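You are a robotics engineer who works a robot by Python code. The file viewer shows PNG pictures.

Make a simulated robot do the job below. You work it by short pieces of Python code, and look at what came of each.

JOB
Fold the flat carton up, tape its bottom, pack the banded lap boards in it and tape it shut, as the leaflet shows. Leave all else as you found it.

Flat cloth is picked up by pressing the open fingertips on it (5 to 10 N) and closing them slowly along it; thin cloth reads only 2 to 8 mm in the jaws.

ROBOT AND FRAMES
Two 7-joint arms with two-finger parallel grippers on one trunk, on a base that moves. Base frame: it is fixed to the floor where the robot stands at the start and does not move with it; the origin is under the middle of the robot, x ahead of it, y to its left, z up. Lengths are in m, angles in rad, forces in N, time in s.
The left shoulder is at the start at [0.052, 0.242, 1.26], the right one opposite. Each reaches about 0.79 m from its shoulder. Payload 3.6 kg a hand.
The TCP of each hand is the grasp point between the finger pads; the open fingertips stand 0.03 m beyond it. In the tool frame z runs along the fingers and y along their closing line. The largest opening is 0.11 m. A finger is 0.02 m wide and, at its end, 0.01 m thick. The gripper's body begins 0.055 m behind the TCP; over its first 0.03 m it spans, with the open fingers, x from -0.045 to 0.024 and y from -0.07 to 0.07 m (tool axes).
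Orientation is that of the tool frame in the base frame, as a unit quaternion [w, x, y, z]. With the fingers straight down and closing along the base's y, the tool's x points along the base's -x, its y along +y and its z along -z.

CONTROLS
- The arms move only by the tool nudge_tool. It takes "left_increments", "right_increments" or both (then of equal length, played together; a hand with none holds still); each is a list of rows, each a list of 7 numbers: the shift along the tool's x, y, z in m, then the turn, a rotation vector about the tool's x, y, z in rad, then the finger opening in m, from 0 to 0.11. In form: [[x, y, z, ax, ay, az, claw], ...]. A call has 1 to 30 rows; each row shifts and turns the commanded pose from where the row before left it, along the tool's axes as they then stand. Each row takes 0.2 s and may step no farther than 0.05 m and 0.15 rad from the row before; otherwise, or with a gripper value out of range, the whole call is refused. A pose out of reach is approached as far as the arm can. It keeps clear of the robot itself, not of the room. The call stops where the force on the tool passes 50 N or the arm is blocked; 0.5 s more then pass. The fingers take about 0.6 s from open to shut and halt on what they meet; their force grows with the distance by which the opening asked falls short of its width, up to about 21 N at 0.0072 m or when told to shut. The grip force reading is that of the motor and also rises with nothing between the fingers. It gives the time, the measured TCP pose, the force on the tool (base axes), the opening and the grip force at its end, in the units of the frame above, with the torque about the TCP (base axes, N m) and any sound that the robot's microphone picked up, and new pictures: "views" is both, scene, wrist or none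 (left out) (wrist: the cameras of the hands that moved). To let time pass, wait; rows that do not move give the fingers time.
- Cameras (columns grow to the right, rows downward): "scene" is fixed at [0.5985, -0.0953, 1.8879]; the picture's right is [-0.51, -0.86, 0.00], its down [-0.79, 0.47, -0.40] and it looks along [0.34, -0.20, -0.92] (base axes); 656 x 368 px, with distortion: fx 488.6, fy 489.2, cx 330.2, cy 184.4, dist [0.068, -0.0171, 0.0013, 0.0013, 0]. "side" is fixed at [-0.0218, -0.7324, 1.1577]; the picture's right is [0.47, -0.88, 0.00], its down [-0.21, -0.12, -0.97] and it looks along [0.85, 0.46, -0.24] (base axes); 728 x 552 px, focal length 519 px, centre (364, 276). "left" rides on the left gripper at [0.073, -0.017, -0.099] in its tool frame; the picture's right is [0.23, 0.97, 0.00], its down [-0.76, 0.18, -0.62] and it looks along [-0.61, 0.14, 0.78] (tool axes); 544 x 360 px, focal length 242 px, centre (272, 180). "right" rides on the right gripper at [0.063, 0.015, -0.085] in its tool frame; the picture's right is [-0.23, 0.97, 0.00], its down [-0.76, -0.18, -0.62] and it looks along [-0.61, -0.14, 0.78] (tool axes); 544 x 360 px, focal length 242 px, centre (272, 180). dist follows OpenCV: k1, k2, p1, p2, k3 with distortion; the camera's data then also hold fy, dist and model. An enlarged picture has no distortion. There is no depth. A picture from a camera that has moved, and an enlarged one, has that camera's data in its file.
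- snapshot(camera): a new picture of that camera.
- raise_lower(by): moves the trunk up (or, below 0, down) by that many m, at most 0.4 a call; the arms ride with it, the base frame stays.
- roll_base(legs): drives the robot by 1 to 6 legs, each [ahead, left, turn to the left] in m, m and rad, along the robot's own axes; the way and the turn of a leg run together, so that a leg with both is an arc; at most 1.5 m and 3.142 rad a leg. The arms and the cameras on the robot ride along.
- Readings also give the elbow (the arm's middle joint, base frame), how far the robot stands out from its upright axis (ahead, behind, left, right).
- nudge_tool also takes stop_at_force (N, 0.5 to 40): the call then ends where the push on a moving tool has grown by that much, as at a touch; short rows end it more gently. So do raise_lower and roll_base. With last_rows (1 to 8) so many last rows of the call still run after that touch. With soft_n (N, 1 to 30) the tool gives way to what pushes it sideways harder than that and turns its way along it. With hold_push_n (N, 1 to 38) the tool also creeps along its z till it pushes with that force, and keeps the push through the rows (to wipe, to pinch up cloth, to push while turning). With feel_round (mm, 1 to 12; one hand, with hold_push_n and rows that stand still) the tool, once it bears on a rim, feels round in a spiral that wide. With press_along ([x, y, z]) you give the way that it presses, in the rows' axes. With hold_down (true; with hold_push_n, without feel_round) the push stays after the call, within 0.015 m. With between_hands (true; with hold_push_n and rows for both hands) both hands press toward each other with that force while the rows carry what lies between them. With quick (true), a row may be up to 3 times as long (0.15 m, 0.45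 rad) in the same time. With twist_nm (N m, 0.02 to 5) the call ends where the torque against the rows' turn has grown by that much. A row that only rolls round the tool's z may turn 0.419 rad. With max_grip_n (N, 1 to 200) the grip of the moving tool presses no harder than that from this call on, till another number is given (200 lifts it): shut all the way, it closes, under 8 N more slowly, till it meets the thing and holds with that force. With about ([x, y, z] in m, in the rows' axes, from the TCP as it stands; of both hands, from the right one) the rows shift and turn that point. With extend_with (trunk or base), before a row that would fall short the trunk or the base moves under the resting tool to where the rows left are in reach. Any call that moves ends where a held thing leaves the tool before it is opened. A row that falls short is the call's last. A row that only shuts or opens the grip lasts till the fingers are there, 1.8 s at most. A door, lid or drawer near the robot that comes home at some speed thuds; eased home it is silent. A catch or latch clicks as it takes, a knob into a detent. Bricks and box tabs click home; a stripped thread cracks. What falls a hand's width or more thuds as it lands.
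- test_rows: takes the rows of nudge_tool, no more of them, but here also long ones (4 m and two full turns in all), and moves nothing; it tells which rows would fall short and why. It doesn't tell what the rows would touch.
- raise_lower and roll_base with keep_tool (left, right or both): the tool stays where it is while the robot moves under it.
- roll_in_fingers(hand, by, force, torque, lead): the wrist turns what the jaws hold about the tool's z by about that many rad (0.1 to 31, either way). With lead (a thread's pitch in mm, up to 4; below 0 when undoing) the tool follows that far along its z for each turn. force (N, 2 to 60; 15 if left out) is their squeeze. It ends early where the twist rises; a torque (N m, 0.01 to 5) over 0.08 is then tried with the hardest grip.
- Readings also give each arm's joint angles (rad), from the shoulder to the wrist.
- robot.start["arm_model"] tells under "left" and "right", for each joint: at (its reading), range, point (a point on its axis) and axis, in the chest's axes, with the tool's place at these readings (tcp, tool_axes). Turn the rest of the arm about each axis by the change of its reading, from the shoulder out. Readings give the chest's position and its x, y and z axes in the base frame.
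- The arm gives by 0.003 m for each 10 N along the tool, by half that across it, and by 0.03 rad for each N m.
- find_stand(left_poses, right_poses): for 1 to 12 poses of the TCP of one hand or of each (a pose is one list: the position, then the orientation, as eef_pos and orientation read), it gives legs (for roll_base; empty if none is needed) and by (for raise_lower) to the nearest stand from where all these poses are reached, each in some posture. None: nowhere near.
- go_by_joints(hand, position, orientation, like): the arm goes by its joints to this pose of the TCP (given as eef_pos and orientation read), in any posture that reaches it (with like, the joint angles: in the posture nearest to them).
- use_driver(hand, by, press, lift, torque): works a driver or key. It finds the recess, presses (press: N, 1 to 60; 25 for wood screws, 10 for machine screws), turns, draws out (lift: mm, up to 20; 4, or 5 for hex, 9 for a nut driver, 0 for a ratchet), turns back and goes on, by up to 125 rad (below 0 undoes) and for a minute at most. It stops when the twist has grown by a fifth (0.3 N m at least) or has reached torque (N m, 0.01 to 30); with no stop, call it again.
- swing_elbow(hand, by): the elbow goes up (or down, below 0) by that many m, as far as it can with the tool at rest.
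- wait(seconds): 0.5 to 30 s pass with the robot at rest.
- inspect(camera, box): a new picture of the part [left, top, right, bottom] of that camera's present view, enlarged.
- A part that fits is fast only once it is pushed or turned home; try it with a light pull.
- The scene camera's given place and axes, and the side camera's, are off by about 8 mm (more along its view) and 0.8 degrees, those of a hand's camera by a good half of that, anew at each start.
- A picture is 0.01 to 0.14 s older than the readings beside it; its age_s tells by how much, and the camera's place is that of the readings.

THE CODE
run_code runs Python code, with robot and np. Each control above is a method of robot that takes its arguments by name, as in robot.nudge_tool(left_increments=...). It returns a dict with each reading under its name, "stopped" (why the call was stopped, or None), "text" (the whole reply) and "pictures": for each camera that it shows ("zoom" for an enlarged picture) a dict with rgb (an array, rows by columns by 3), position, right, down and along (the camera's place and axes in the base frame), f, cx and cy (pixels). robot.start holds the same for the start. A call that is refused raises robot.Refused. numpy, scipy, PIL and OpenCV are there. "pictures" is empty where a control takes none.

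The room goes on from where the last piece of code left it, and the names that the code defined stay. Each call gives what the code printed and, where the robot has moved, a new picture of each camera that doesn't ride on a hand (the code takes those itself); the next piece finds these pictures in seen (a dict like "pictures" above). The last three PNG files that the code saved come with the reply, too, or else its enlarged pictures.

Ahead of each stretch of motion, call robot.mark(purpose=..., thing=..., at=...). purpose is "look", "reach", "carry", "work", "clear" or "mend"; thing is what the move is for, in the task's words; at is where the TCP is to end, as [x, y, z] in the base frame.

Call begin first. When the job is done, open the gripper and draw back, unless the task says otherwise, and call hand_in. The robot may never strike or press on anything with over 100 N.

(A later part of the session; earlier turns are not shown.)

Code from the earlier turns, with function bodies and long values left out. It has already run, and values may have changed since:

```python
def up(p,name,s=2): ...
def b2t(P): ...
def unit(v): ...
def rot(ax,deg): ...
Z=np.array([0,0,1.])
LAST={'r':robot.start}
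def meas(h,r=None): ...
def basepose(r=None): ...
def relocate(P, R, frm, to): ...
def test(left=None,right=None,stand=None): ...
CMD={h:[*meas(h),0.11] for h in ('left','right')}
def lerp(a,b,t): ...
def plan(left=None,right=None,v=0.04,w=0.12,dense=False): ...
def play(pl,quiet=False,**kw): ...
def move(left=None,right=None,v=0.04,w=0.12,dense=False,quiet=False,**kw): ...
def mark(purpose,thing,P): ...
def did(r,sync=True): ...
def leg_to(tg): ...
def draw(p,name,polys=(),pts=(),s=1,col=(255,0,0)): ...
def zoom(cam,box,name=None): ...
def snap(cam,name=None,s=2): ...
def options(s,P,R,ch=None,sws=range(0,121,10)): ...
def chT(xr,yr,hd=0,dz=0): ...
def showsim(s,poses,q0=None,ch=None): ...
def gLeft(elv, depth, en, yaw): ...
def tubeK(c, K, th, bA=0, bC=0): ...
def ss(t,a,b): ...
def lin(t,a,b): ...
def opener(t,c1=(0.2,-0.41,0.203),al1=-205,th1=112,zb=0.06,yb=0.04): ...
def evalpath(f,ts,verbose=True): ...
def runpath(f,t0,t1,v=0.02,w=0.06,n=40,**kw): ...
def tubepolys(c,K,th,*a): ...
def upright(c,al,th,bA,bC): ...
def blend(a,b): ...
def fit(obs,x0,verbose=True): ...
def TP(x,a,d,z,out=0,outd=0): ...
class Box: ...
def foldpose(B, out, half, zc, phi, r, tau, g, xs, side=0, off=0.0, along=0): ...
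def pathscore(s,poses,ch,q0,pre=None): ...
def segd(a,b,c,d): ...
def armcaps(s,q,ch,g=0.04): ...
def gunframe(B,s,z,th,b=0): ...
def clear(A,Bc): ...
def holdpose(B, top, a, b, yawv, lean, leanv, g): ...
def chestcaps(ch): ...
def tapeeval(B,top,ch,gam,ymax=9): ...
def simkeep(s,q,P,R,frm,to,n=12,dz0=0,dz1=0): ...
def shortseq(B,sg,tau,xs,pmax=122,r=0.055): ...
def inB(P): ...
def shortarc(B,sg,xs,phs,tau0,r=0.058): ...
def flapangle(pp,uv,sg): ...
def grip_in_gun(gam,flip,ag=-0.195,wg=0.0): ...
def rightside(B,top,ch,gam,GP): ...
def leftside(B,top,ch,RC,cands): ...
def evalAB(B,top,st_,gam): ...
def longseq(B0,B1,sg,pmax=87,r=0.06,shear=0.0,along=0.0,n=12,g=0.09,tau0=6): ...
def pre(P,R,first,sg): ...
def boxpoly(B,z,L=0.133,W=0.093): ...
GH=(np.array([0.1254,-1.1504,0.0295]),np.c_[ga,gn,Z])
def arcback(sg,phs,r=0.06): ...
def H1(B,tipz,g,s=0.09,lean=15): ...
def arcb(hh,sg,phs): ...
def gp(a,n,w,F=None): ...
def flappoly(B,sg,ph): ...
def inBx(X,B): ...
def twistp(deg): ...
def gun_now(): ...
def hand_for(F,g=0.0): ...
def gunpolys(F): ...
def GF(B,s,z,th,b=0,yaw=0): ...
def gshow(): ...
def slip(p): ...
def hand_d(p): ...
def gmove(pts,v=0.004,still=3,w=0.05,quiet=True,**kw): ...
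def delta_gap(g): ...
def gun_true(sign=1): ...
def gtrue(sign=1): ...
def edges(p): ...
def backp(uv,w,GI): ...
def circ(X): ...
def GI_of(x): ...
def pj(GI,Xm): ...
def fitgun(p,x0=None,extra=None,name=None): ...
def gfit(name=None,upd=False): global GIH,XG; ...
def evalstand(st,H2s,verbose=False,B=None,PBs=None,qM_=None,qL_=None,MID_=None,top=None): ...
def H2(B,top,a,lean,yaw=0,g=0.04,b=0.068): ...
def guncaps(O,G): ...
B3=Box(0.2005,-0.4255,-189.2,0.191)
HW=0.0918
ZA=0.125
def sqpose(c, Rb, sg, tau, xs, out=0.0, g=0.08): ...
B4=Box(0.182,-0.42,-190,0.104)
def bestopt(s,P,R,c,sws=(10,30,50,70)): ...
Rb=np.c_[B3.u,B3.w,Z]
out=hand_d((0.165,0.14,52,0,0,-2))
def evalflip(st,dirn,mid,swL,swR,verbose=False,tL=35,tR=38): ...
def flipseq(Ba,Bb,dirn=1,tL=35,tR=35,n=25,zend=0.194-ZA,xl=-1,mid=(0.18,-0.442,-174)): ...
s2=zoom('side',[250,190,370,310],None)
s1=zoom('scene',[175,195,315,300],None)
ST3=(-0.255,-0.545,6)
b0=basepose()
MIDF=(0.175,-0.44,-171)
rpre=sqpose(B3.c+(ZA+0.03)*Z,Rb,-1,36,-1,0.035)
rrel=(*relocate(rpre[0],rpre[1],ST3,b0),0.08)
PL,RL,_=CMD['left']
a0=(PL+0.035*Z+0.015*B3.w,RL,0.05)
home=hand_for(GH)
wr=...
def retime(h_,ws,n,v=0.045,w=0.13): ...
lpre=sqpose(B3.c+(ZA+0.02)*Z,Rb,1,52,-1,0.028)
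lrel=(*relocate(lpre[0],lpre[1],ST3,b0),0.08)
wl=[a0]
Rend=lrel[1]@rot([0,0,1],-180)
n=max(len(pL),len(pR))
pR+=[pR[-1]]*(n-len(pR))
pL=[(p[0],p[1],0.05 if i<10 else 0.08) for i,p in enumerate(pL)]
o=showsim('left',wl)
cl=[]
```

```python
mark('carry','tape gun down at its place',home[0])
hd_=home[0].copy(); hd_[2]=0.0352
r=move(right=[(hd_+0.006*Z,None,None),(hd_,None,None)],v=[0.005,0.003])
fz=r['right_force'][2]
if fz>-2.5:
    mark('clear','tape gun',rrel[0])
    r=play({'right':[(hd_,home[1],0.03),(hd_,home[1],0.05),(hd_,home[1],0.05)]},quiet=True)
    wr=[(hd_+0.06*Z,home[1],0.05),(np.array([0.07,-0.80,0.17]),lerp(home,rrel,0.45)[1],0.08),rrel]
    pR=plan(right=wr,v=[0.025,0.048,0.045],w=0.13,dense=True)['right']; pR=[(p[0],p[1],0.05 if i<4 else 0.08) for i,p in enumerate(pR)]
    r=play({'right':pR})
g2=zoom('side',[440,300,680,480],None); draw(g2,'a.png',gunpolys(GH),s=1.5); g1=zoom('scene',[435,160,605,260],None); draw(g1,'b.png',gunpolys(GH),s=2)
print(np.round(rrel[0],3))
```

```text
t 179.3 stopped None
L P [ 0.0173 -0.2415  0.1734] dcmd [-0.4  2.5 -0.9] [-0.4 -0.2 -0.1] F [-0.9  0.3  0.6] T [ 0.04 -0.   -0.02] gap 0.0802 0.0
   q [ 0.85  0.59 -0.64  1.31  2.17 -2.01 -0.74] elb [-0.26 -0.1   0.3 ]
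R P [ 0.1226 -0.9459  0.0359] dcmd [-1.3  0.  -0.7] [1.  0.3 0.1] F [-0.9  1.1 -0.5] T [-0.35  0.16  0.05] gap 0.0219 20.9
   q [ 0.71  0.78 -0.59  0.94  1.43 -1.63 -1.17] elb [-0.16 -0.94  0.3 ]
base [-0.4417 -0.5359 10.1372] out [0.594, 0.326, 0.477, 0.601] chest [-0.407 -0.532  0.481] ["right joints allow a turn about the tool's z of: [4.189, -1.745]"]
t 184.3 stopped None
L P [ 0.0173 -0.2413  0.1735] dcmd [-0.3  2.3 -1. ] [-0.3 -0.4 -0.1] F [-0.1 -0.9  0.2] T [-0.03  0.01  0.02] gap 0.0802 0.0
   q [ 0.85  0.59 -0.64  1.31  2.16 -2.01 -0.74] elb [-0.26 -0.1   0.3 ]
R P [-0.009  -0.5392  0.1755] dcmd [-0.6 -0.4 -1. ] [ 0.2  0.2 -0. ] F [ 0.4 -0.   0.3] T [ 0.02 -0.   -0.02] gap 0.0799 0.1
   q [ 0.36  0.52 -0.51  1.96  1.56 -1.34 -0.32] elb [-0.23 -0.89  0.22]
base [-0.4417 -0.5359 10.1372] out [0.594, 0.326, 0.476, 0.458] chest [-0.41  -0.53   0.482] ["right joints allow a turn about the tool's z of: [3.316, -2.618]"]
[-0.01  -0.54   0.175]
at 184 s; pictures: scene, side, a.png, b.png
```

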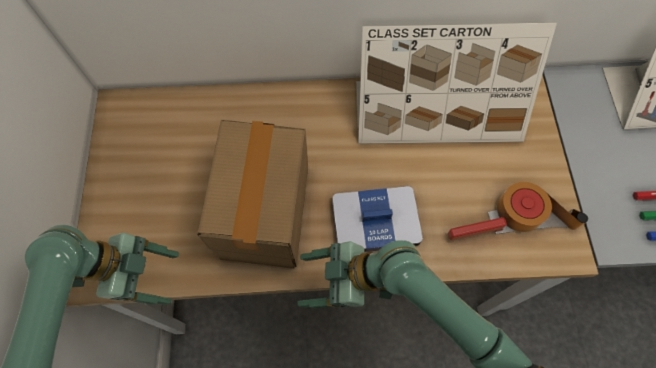

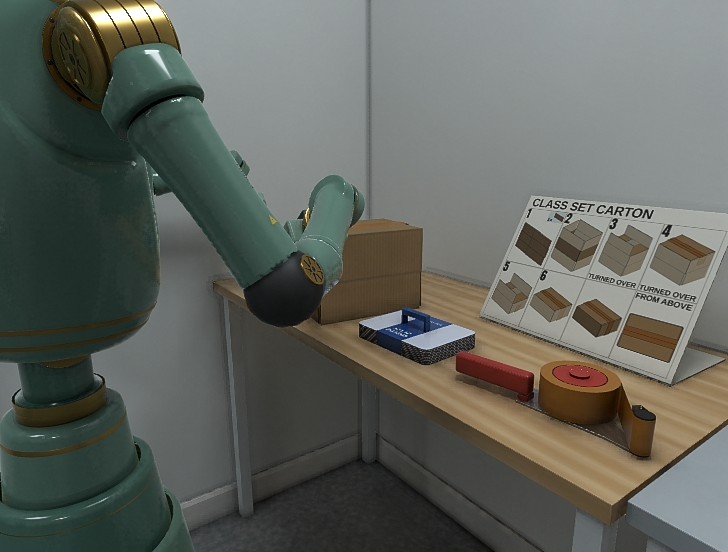

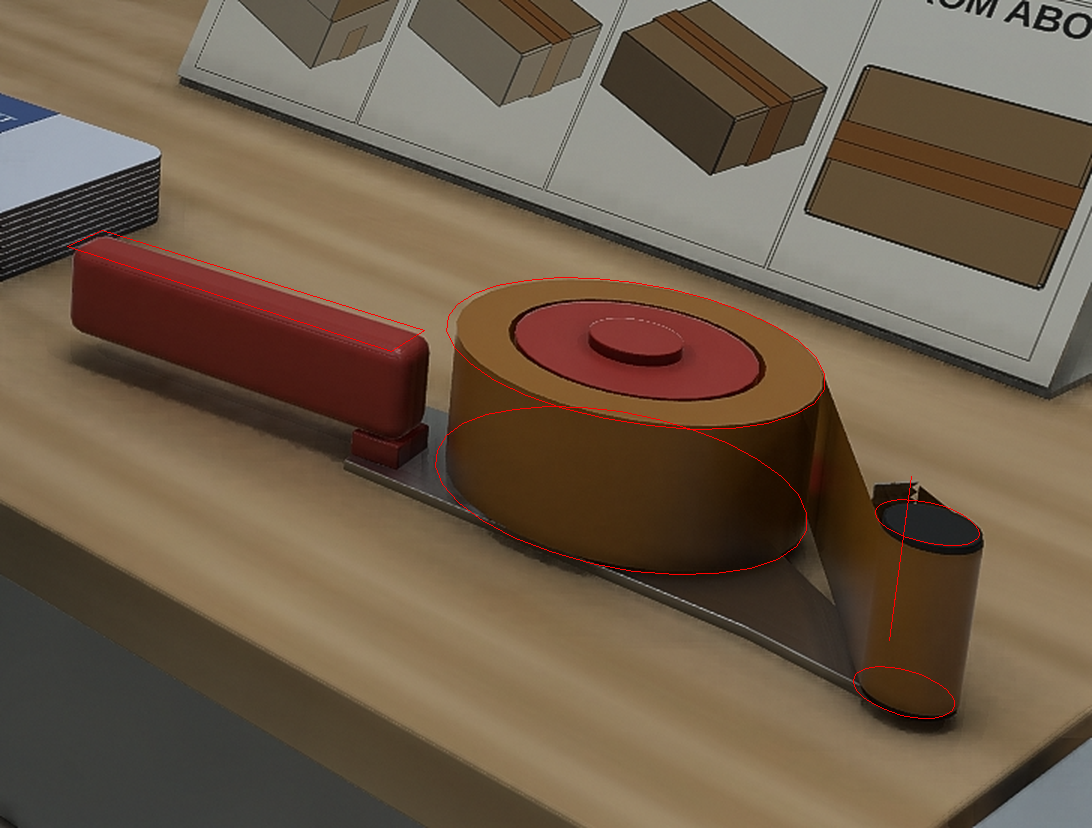

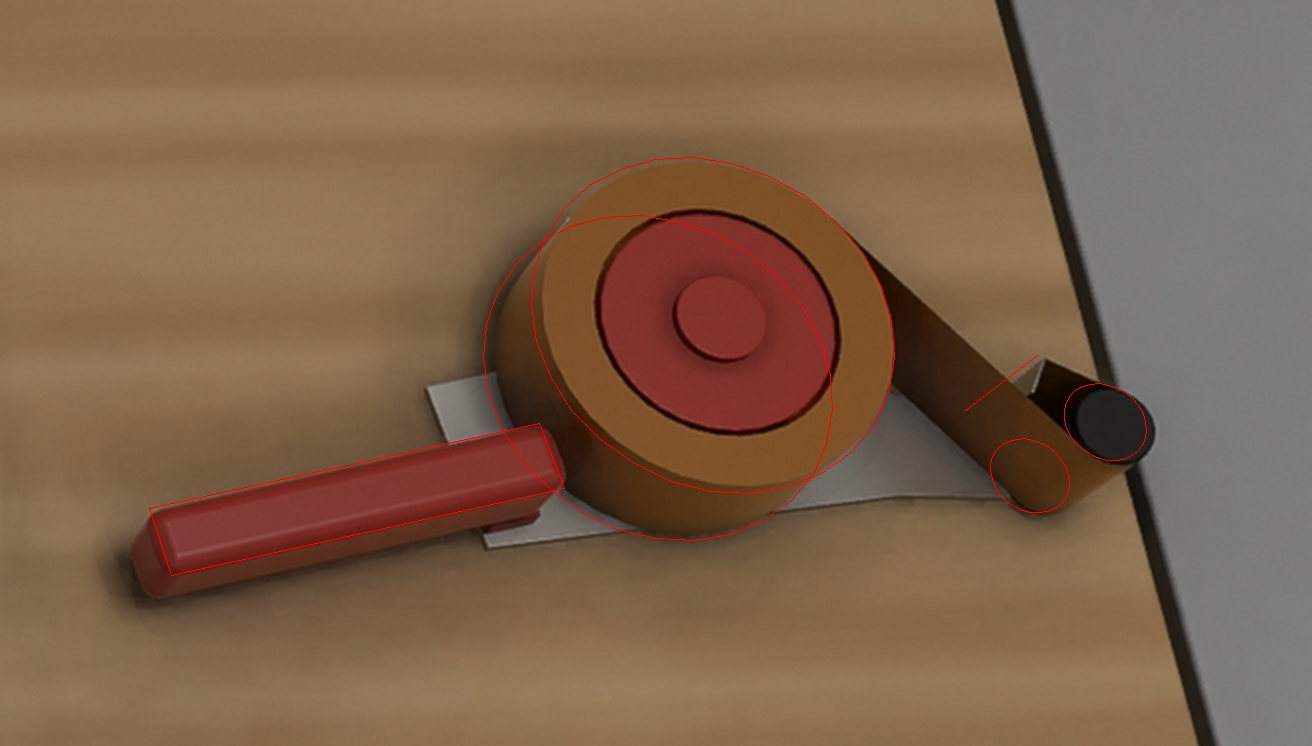

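```python
for o in options('left',*CMD['left'][:2],None,(10,15,20,30,45)):
    if o[1][5]<0: print(o[0],np.round(o[1],2),np.round(o[2],3))
e15=[o for o in options('left',*CMD['left'][:2],None,(17,)) if o[1][5]<0][0][2]
dz=float(e15[2]-b2t(LAST['r']['left_elbow'])[2]); print(dz)
mark('reach','carton, to turn it over',lpre[0])
r=robot.swing_elbow(hand='left',by=dz); did(r,sync=False)
r=robot.roll_base(legs=[leg_to(ST3)]); did(r); 
s3=zoom('scene',[135,100,375,285],None); draw(s3,'a.png',[boxpoly(B3,0.194,0.1315,0.0915)],s=2)
pl=snap('left'); pr=snap('right')
wallp=lambda sg:[B3.P(0.1315,sg*HW,0.09),B3.P(-0.1315,sg*HW,0.09),B3.P(-0.1315,sg*HW,0.191),B3.P(0.1315,sg*HW,0.191)]
draw(pl,'b.png',[wallp(1)],s=2); draw(pr,'c.png',[wallp(-1)],s=2)
```

```text
10 [ 0.71  0.21 -0.02  1.29  2.11 -2.76 -0.38] [-0.245 -0.189  0.25 ]
15 [ 0.72  0.26 -0.09  1.29  2.08 -2.63 -0.46] [-0.249 -0.176  0.253]
20 [ 0.72  0.31 -0.16  1.29  2.08 -2.53 -0.52] [-0.252 -0.163  0.258]
30 [ 0.75  0.41 -0.31  1.29  2.09 -2.33 -0.61] [-0.257 -0.139  0.269]
45 [ 0.82  0.55 -0.56  1.29  2.14 -2.08 -0.73] [-0.26  -0.106  0.293]
-0.048567838033128474
t 185.4 stopped None
L P [ 0.0176 -0.2413  0.174 ] dcmd [-0.6  2.3 -1.5] [-0.2 -0.4  0. ] F [ 0.5 -0.1 -0.6] T [ 0.03 -0.01  0.04] gap 0.0802 0.0
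   q [ 0.72  0.33 -0.18  1.31  2.09 -2.51 -0.51] elb [-0.25 -0.16  0.26]
R P [-0.0102 -0.5396  0.175 ] dcmd [ 0.5 -0.  -0.5] [ 0.1  0.2 -0.3] F [0.4 0.1 0.2] T [ 0.02 -0.02 -0.04] gap 0.0799 0.0
   q [ 0.36  0.52 -0.51  1.96  1.56 -1.34 -0.32] elb [-0.23 -0.89  0.22]
base [-0.4417 -0.5359 10.1372] out [0.59, 0.326, 0.4, 0.458] chest [-0.409 -0.53   0.482] []
t 188.1 stopped None
L P [ 0.2243 -0.2839  0.1746] dcmd [0. 0. 0.] [0. 0. 0.] F [-0.2 -0.2  0.1] T [ 0.02 -0.    0.02] gap 0.0802 0.0
   q [ 0.72  0.33 -0.19  1.31  2.09 -2.51 -0.5 ] elb [-0.04 -0.18  0.26]
R P [ 0.1771 -0.5805  0.1742] dcmd [0. 0. 0.] [0. 0. 0.] F [0.  0.4 0.4] T [-0.   -0.02 -0.04] gap 0.0799 0.0
   q [ 0.36  0.52 -0.51  1.96  1.56 -1.34 -0.32] elb [-0.06 -0.91  0.22]
base [-0.2528 -0.5456  5.7254] out [0.589, 0.318, 0.401, 0.457] chest [-0.222 -0.542  0.482] []
at 188 s; pictures: scene, side, a.png, b.png, c.png
```

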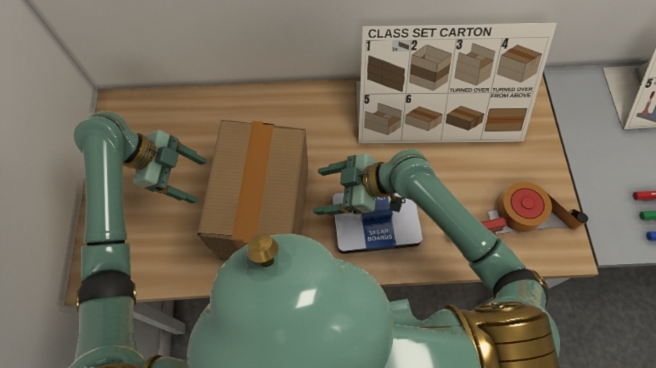

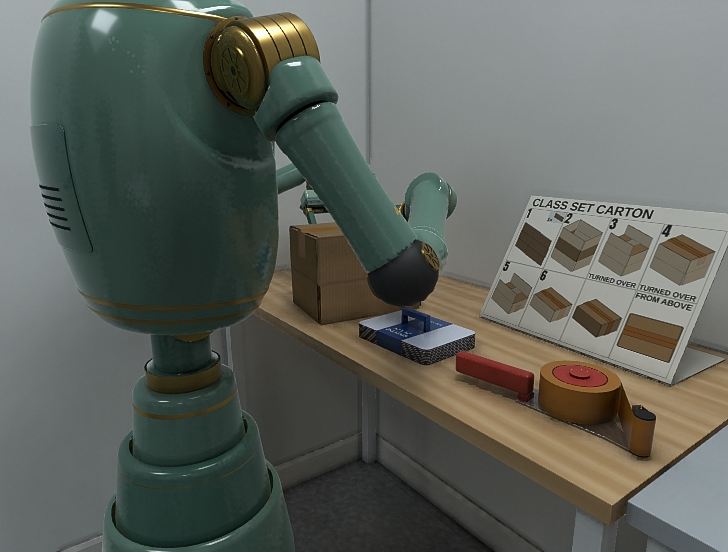

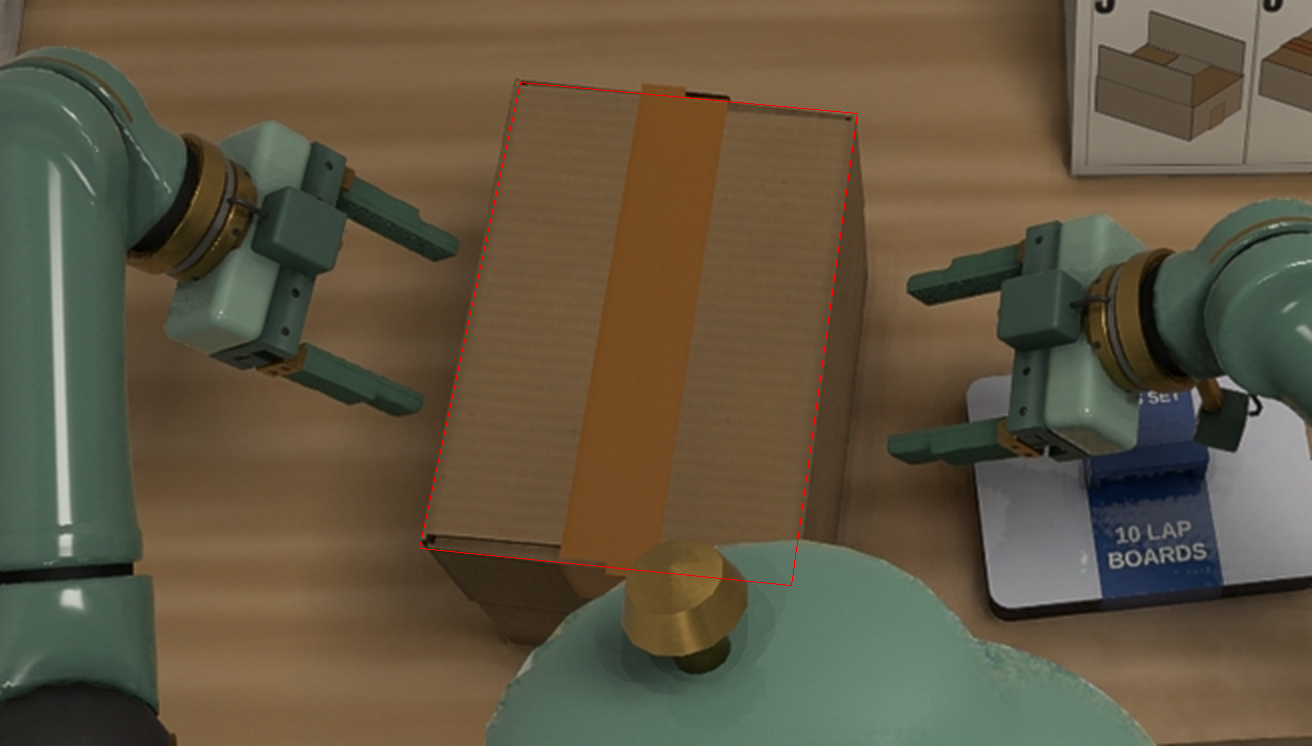

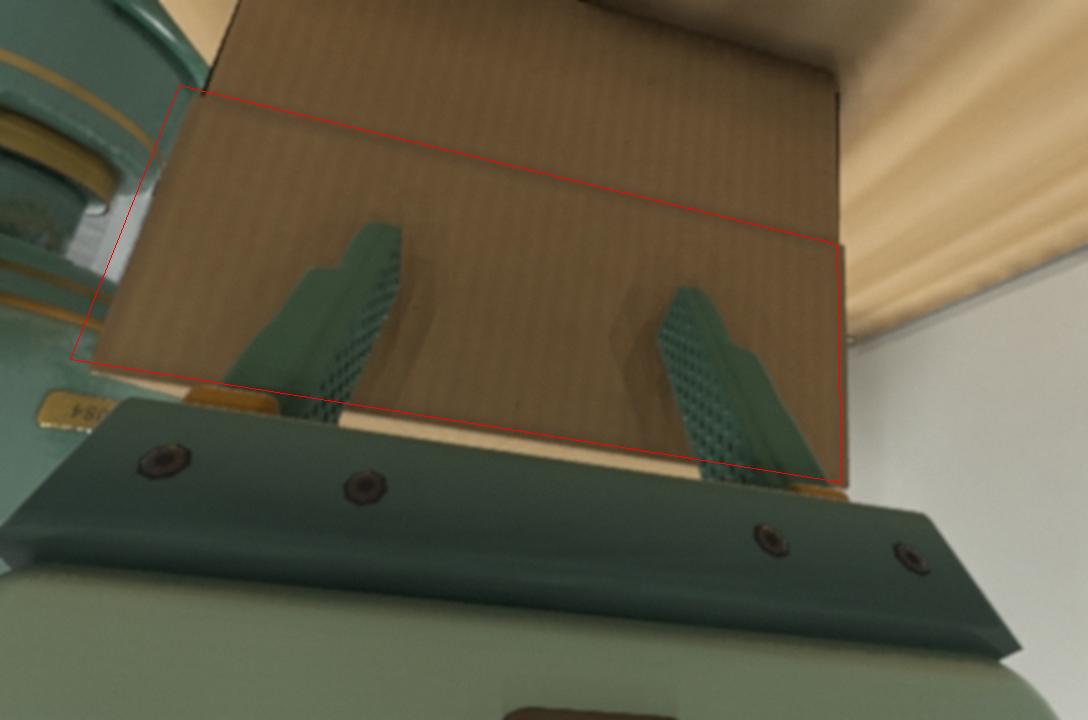

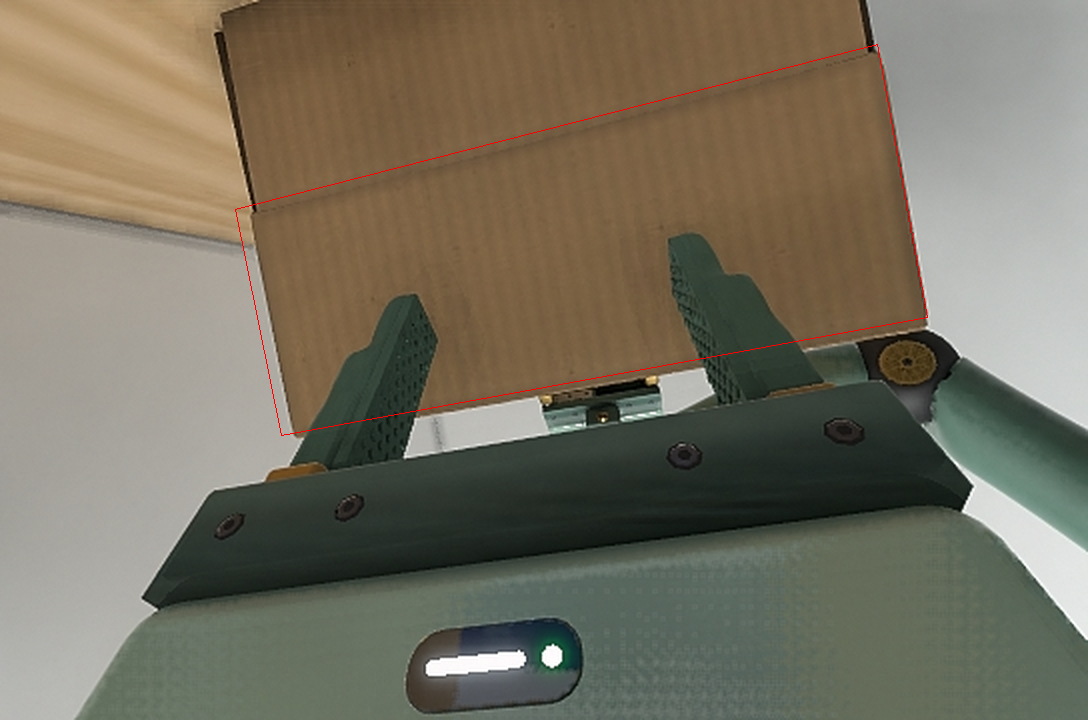

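```python
Rb=np.c_[B3.u,B3.w,Z]
l0=sqpose(B3.c+ZA*Z,Rb,1,30,-1,0.001); r0=sqpose(B3.c+ZA*Z,Rb,-1,33,-1,0.001)
L,Rr,cs=flipseq(B3,B4,1,30,33,n=25,mid=MIDF)
o1=showsim('left',[l0]+L[::3]+[(L[-1][0]-0.018*Z,L[-1][1])]); o2=showsim('right',[r0]+Rr[::3]+[(Rr[-1][0]-0.018*Z,Rr[-1][1])])
t_=test(left=[l0]+L,right=[r0]+Rr)
print(len(plan(left=L,right=Rr,v=0.04,w=0.14,dense=True)['left']))
if 'every row' in t_:
    mark('reach','carton, to turn it over',l0[0])
    la=sqpose(B3.c+(ZA+0.003)*Z,Rb,1,32,-1,0.01); ra=sqpose(B3.c+(ZA+0.003)*Z,Rb,-1,33,-1,0.01)
    r=move(left=[la,l0],right=[ra,r0],v=[0.015,0.004],w=0.12)
    r=play({'left':[l0]*5,'right':[r0]*5},hold_push_n=7,between_hands=True); print(r['text'][-600:])
```

```text
l [ 0.71  0.23 -0.02  0.99  2.2  -2.48 -0.75] m 0.39 elb [-0.03 -0.21  0.25] wr [ 0.25 -0.14  0.24] err 0.000
l [ 0.68  0.26 -0.04  1.1   2.26 -2.47 -0.66] m 0.39 elb [-0.04 -0.2   0.25] wr [ 0.24 -0.14  0.25] err 0.000
l [ 0.55  0.36 -0.09  1.25  2.54 -2.3  -0.25] m 0.33 elb [-0.08 -0.18  0.23] wr [ 0.2  -0.13  0.24] err 0.000
l [ 0.3   0.34  0.03  1.47  2.52 -1.99 -0.  ] m 0.34 elb [-0.15 -0.19  0.2 ] wr [ 0.14 -0.13  0.21] err 0.000
l [ 0.19  0.33  0.06  1.53  2.48 -1.78  0.24] m 0.38 elb [-0.18 -0.19  0.19] wr [ 0.1  -0.14  0.18] err 0.000
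l [ 0.08  0.35  0.05  1.66  2.35 -1.54  0.56] m 0.52 elb [-0.21 -0.19  0.19] wr [ 0.08 -0.14  0.19] err 0.000
l [ 0.11  0.47 -0.05  1.68  2.27 -1.42  0.94] m 0.59 elb [-0.21 -0.16  0.2 ] wr [ 0.08 -0.14  0.21] err 0.000
l [ 0.3   0.6  -0.24  1.55  2.31 -1.49  1.33] m 0.55 elb [-0.16 -0.12  0.23] wr [ 0.13 -0.13  0.22] err 0.000
l [ 0.55  0.63 -0.49  1.31  2.39 -1.67  1.68] m 0.47 elb [-0.11 -0.11  0.26] wr [ 0.18 -0.13  0.23] err 0.000
l [ 0.78  0.52 -0.71  0.93  2.46 -1.9   1.94] m 0.41 elb [-0.05 -0.14  0.28] wr [ 0.23 -0.14  0.2 ] err 0.000
l [ 0.79  0.48 -0.71  0.84  2.44 -1.9   1.88] m 0.43 elb [-0.04 -0.15  0.28] wr [ 0.23 -0.14  0.18] err 0.000
r [ 0.33  0.4  -0.53  1.82  1.5  -1.25 -0.46] m 0.69 elb [-0.07 -0.88  0.2 ] wr [ 0.16 -0.7   0.25] err 0.000
r [ 0.37  0.41 -0.53  1.85  1.54 -1.29 -0.42] m 0.66 elb [-0.06 -0.88  0.21] wr [ 0.16 -0.71  0.26] err 0.000
r [ 0.48  0.42 -0.5   1.59  2.15 -1.45 -0.43] m 0.71 elb [-0.03 -0.88  0.22] wr [ 0.22 -0.74  0.25] err 0.000
r [ 0.49  0.39 -0.5   1.42  2.47 -1.51 -0.28] m 0.39 elb [-0.03 -0.87  0.22] wr [ 0.23 -0.75  0.21] err 0.000
r [ 0.39  0.41 -0.5   1.49  2.48 -1.29 -0.05] m 0.38 elb [-0.06 -0.88  0.21] wr [ 0.2  -0.75  0.18] err 0.000
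r [ 0.3   0.5  -0.55  1.66  2.35 -0.95  0.27] m 0.51 elb [-0.08 -0.91  0.21] wr [ 0.16 -0.75  0.19] err 0.000
r [ 0.34  0.66 -0.76  1.85  2.04 -0.52  0.78] m 0.66 elb [-0.08 -0.95  0.24] wr [ 0.12 -0.74  0.21] err 0.000
r [ 0.48  0.75 -0.99  1.97  1.26 -0.36  1.93] m 0.54 elb [-0.05 -0.96  0.26] wr [ 0.1  -0.72  0.23] err 0.000
r [ 0.4   0.65 -0.87  1.97  1.16 -0.66  2.49] m 0.51 elb [-0.06 -0.94  0.24] wr [ 0.1  -0.7   0.23] err 0.000
r [ 0.49  0.6  -0.93  1.79  1.45 -0.79  2.65] m 0.36 elb [-0.04 -0.93  0.24] wr [ 0.13 -0.7   0.21] err 0.000
r [ 0.47  0.58 -0.94  1.73  1.47 -0.76  2.57] m 0.43 elb [-0.05 -0.92  0.23] wr [ 0.13 -0.7   0.19] err 0.000
every row is in reach
29
t 189.7 stopped None
L P [ 0.2215 -0.3023  0.1402] dcmd [-1.3 -1.5  1.1] [-0.  -0.1 -0.1] F [2.4 5.1 0.1] T [0.   0.   0.25] gap 0.0807 0.5
   q [ 0.71  0.27 -0.09  0.99  2.22 -2.4  -0.79] elb [-0.03 -0.2   0.25]
R P [ 0.1791 -0.5484  0.1425] dcmd [1.7 1.6 0.5] [-0.1 -0.2 -0.3] F [-2.3 -4.9  1.5] T [0.01 0.06 0.13] gap 0.0799 0.0
   q [ 0.33  0.41 -0.53  1.83  1.52 -1.25 -0.46] elb [-0.07 -0.88  0.2 ]
base [-0.253  -0.5456  5.7254] out [0.601, 0.318, 0.412, 0.424] chest [-0.222 -0.543  0.482] ["left joints allow a turn about the tool's z of: [2.443, -4.363]", "right joints allow a turn about the tool's z of: [3.491, -2.443]"]
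t 190.9 stopped None
L P [ 0.2215 -0.3021  0.1403] dcmd [-1.3 -1.7  1. ] [-0.5 -0.  -0.2] F [ 3.4  7.9 -0.9] T [ 0.07 -0.01  0.19] gap 0.0807 0.5
   q [ 0.71  0.27 -0.09  1.    2.21 -2.4  -0.79] elb [-0.04 -0.2   0.25]
R P [ 0.1793 -0.5478  0.1425] dcmd [1.6 1.  0.5] [-0.1 -0.2 -0.3] F [-3.2 -6.2  1.7] T [0.06 0.05 0.15] gap 0.0799 0.1
   q [ 0.34  0.4  -0.53  1.83  1.51 -1.25 -0.46] elb [-0.07 -0.88  0.2 ]
base [-0.253  -0.5456  5.7254] out [0.601, 0.318, 0.412, 0.424] chest [-0.222 -0.542  0.482] ["left joints allow a turn about the tool's z of: [2.443, -4.363]", "right joints allow a turn about the tool's z of: [3.491, -2.443]"]
 1.92]
right_ft_torque: [0.08, 0.02, 0.15]
right_finger_gap: 0.0799
right_finger_force: 0.1
right_joint angles: [0.335, 0.405, -0.532, 1.826, 1.513, -1.251, -0.463]
right_elbow: [0.5884, -0.4425, 0.9822]
left joints allow a turn about the tool's z of: [2.443, -4.363]
right joints allow a turn about the tool's z of: [3.491, -2.443]
trunk travel left (down, up): [-0.375, 0.388]
robot x, y, heading: [0.574, -0.0628, -0.357]
stands out: [0.601, 0.318, 0.412, 0.424]
chest position: [0.6036, -0.0738, 1.2612]
chest axes: [[0.9338, -0.3465, -0.089], [0.3478, 0.9376, -0.0001], [0.0835, -0.0308, 0.996]]
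at 191 s; pictures: scene, side
```

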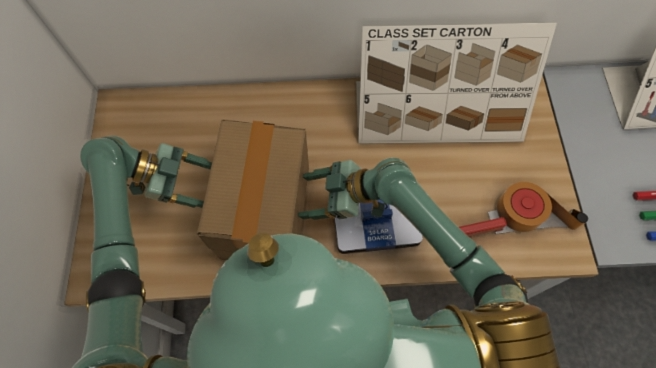

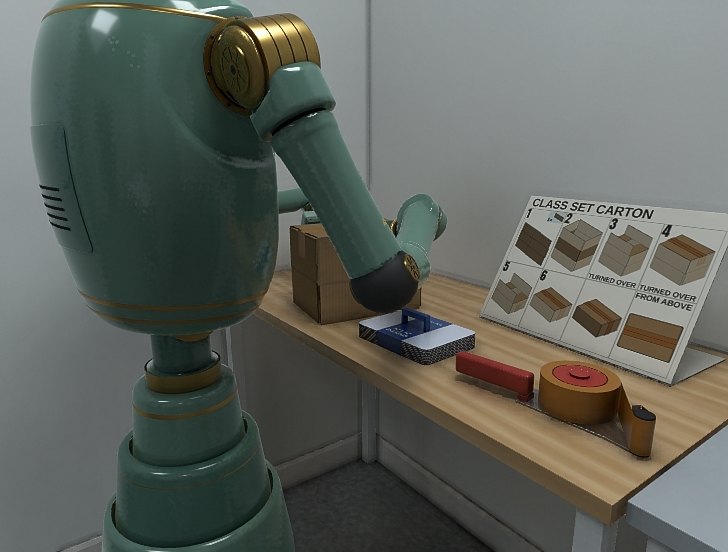

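```python
HW=0.0928
L,Rr,cs=flipseq(B3,B4,1,30,33,n=25,mid=MIDF)
lift=lambda p,d:(p[0]+d*Z,p[1],p[2])
FP=plan(left=[lift(L[0],-0.016)]+L,right=[lift(Rr[0],-0.016)]+Rr,v=[0.001,0.006]+[0.025]*24,w=0.105,dense=True); nF=len(FP['left']); print(nF)
k_=23
mark('carry','carton, turned over',L[-1][0])
r=play({h_:FP[h_][:k_] for h_ in FP},hold_push_n=10,between_hands=True)
s3=zoom('scene',[135,60,375,285],'a.png'); pl=snap('left','b.png'); pr=snap('right','c.png')
```

```text
42
t 196.0 stopped None
L P [ 0.1499 -0.318   0.1898] dcmd [ 1.1 -0.4  1.7] [-0.5 -0.2 -0.2] F [-2.2 10.1 -2.4] T [ 0.06 -0.03 -0.07] gap 0.0807 0.0
   q [ 0.14  0.44 -0.05  1.58  2.49 -1.56  0.24] elb [-0.2  -0.17  0.2 ]
R P [ 0.1897 -0.5632  0.191 ] dcmd [-0.5 -0.   0.4] [-0.4 -0.   0.1] F [ 0.7 -9.  -0.2] T [0.08 0.05 0.08] gap 0.0803 0.7
   q [ 0.35  0.45 -0.52  1.54  2.48 -1.18  0.03] elb [-0.07 -0.89  0.21]
base [-0.253  -0.5456  5.7254] out [0.479, 0.318, 0.436, 0.44] chest [-0.222 -0.543  0.482] ["left joints allow a turn about the tool's z of: [3.665, -3.142]", "right joints allow a turn about the tool's z of: [3.316, -3.491]"]
at 196 s; pictures: scene, side, a.png, b.png, c.png
```

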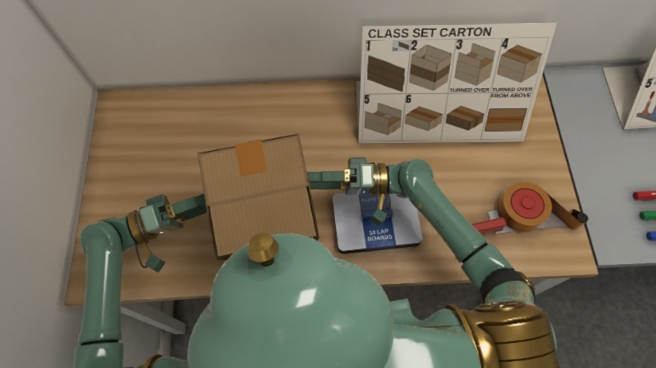

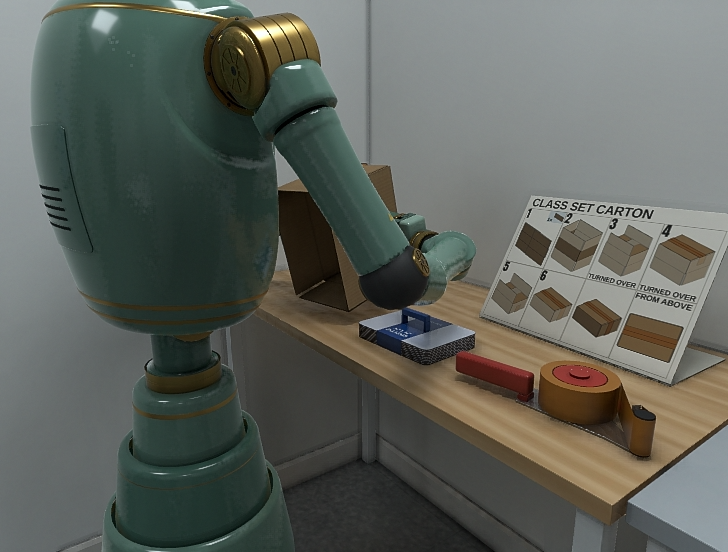

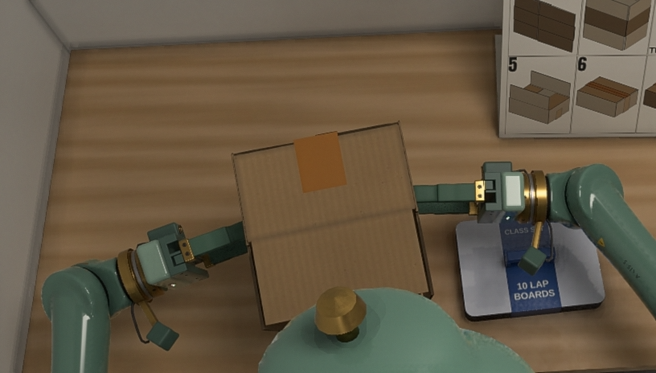

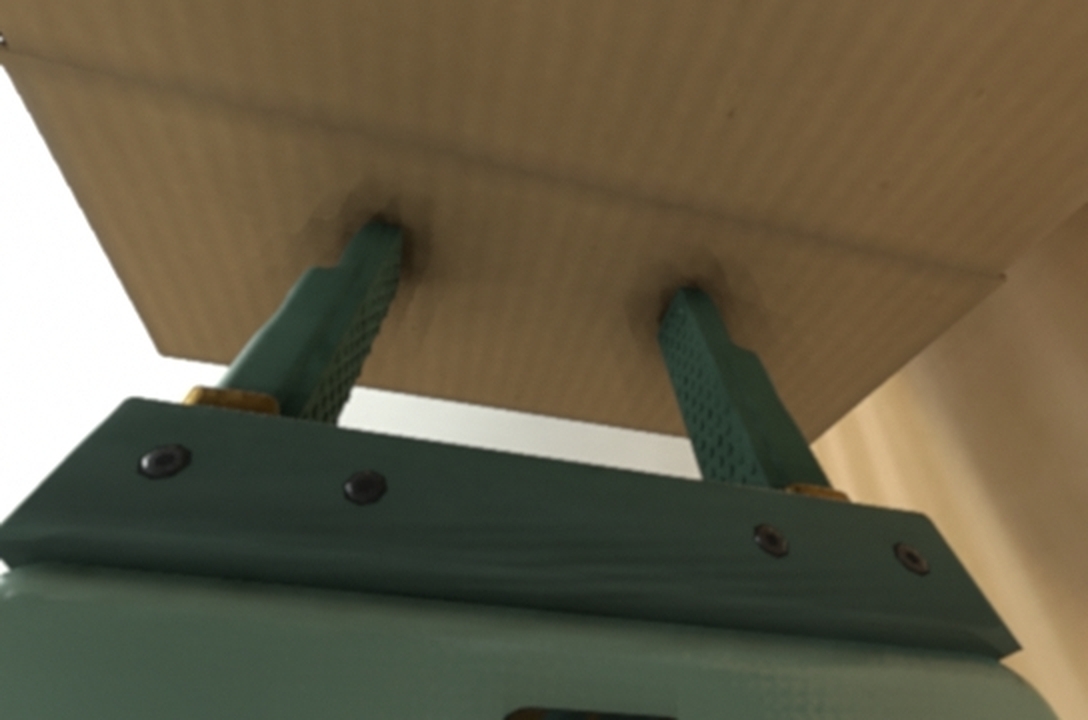

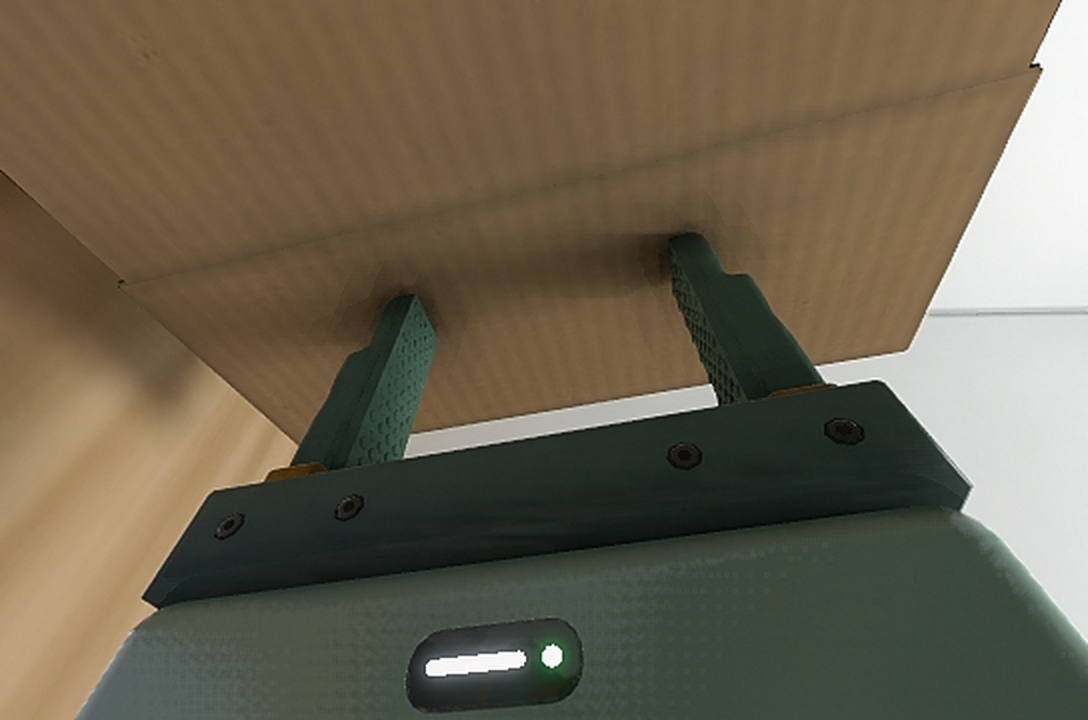

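```python
def held_pose():
    PL,RL=meas('left'); PR,RR=meas('right'); tl=PL+0.03*RL[:,2]; tr=PR+0.03*RR[:,2]; w_=unit(tl-tr); u_=RL[:,1]-RR[:,1]*np.sign(-RL[:,1]@RR[:,1]); return (tl+tr)/2,w_,unit(u_-w_*(u_@w_))
r=play({h_:FP[h_][k_:] for h_ in FP},hold_push_n=10,between_hands=True)
c_,w_,u_=held_pose(); print(c_,w_,u_)
wallp4=lambda B,sg,z0:[B.P(0.1315,sg*0.092,z0+0.003),B.P(-0.1315,sg*0.092,z0+0.003),B.P(-0.1315,sg*0.092,z0+0.104),B.P(0.1315,sg*0.092,z0+0.104)]
s2=zoom('side',[270,190,450,340],None); draw(s2,'a.png',[wallp4(B4,-1,0.018)],s=1.5)
pl=snap('left'); pr=snap('right'); draw(pl,'b.png',[wallp4(B4,1,0.018)],s=2); draw(pr,'c.png',[wallp4(B4,-1,0.018)],s=2)
```

```text
t 200.4 stopped None
L P [ 0.2039 -0.2972  0.1029] dcmd [-0.5 -1.4  1.4] [-0.3 -0.1  0.6] F [-0.7  8.8 -0.3] T [ 0.09 -0.08 -0.23] gap 0.0807 1.1
   q [ 0.84  0.57 -0.87  0.93  2.54 -1.82  1.87] elb [-0.04 -0.13  0.29]
R P [ 0.1604 -0.542   0.1051] dcmd [0.3 1.  0.9] [ 0.1 -0.2  0.5] F [  0.3 -10.6  -0.5] T [-0.07  0.07 -0.35] gap 0.0805 1.1
   q [ 0.48  0.61 -0.93  1.8   1.43 -0.79  2.67] elb [-0.04 -0.93  0.24]
base [-0.253  -0.5456  5.7254] out [0.584, 0.318, 0.465, 0.477] chest [-0.221 -0.543  0.482] ["left joints allow a turn about the tool's z of: [5.411, -1.222]", "right joints allow a turn about the tool's z of: [0.349, -6.283]"]
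[ 0.182  -0.42    0.0882] [ 0.1732  0.9849 -0.0049] [-0.9849  0.1733  0.0026]
at 200 s; pictures: scene, side, a.png, b.png, c.png
```

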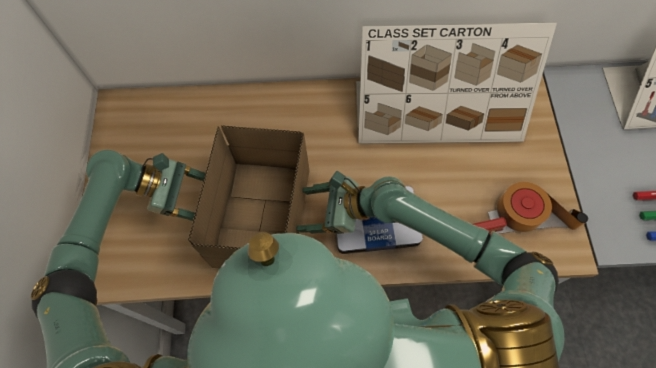

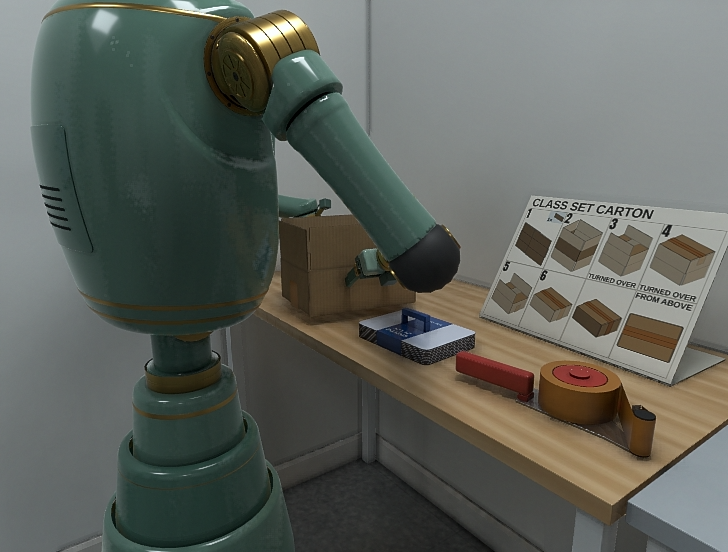

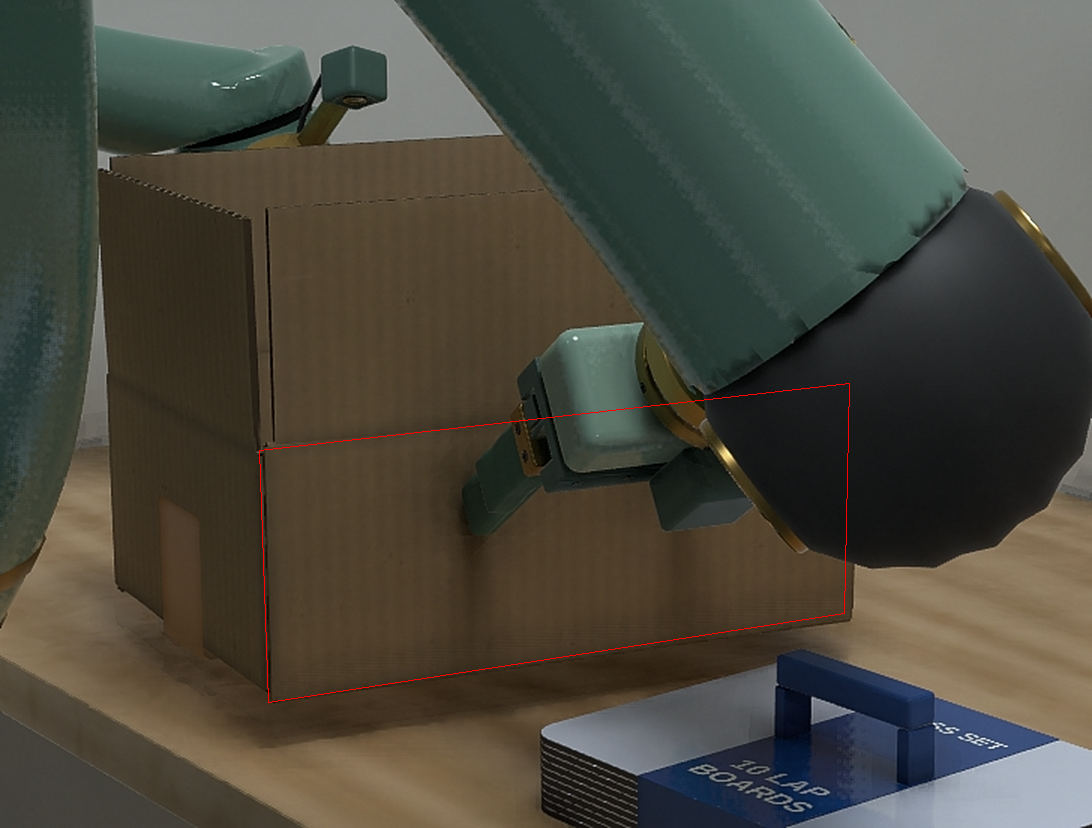

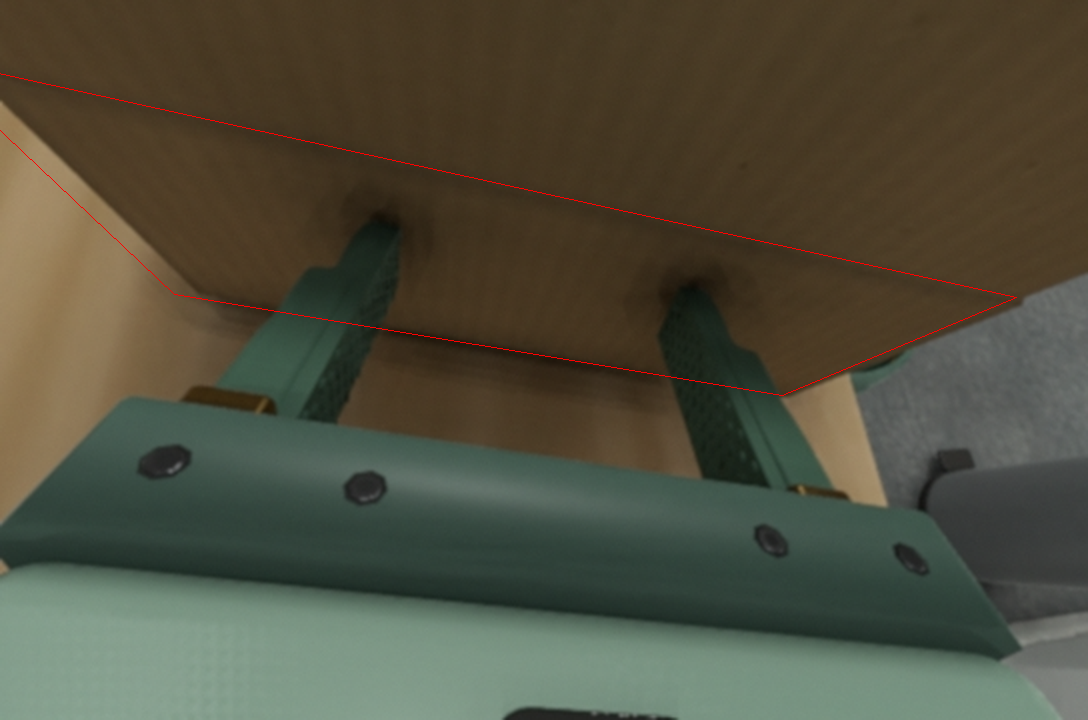

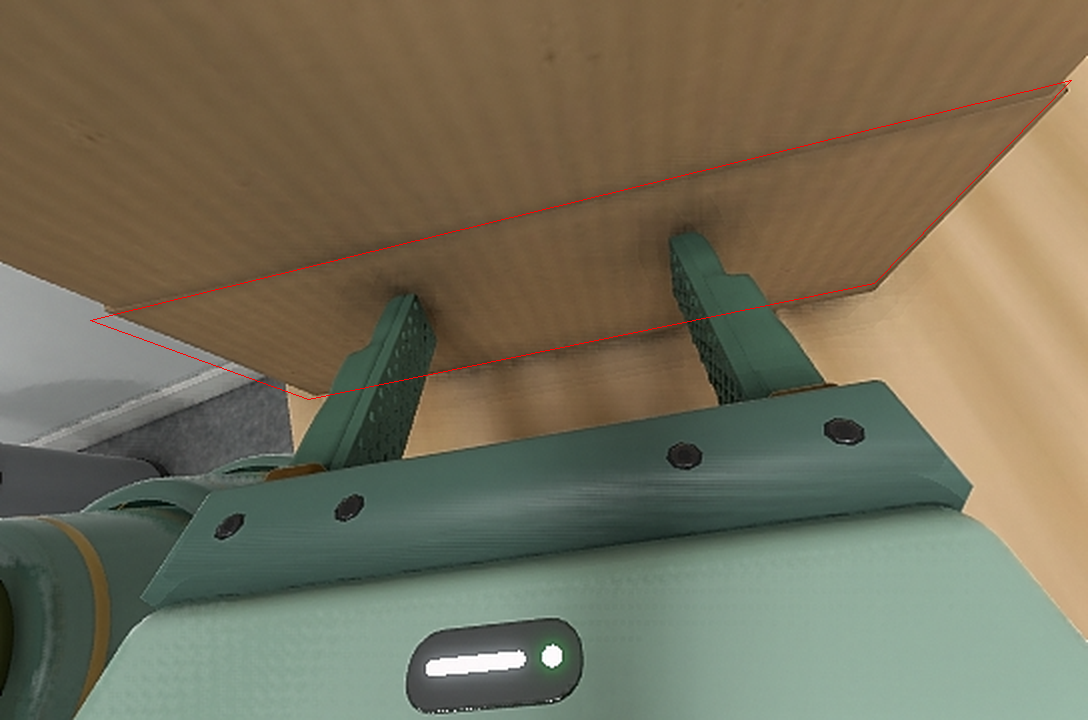

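```python
s1=zoom('scene',[315,170,445,265],None); s2=zoom('side',[345,290,490,380],None)
def brd(x,z): 
    Q=rot(Z,x[2]); return [np.array([x[0],x[1],z])+Q@[a*0.071,b*0.0975,0] for a,b in((1,1),(1,-1),(-1,-1),(-1,1))]
draw(s2,'a.png',[brd([0.159,-0.691,2.7],0.030)],s=1.5); print(LAST['r']['trunk travel left (down, up)'])
```

```text
[-0.375, 0.388]
at 200 s; pictures: a.png
```

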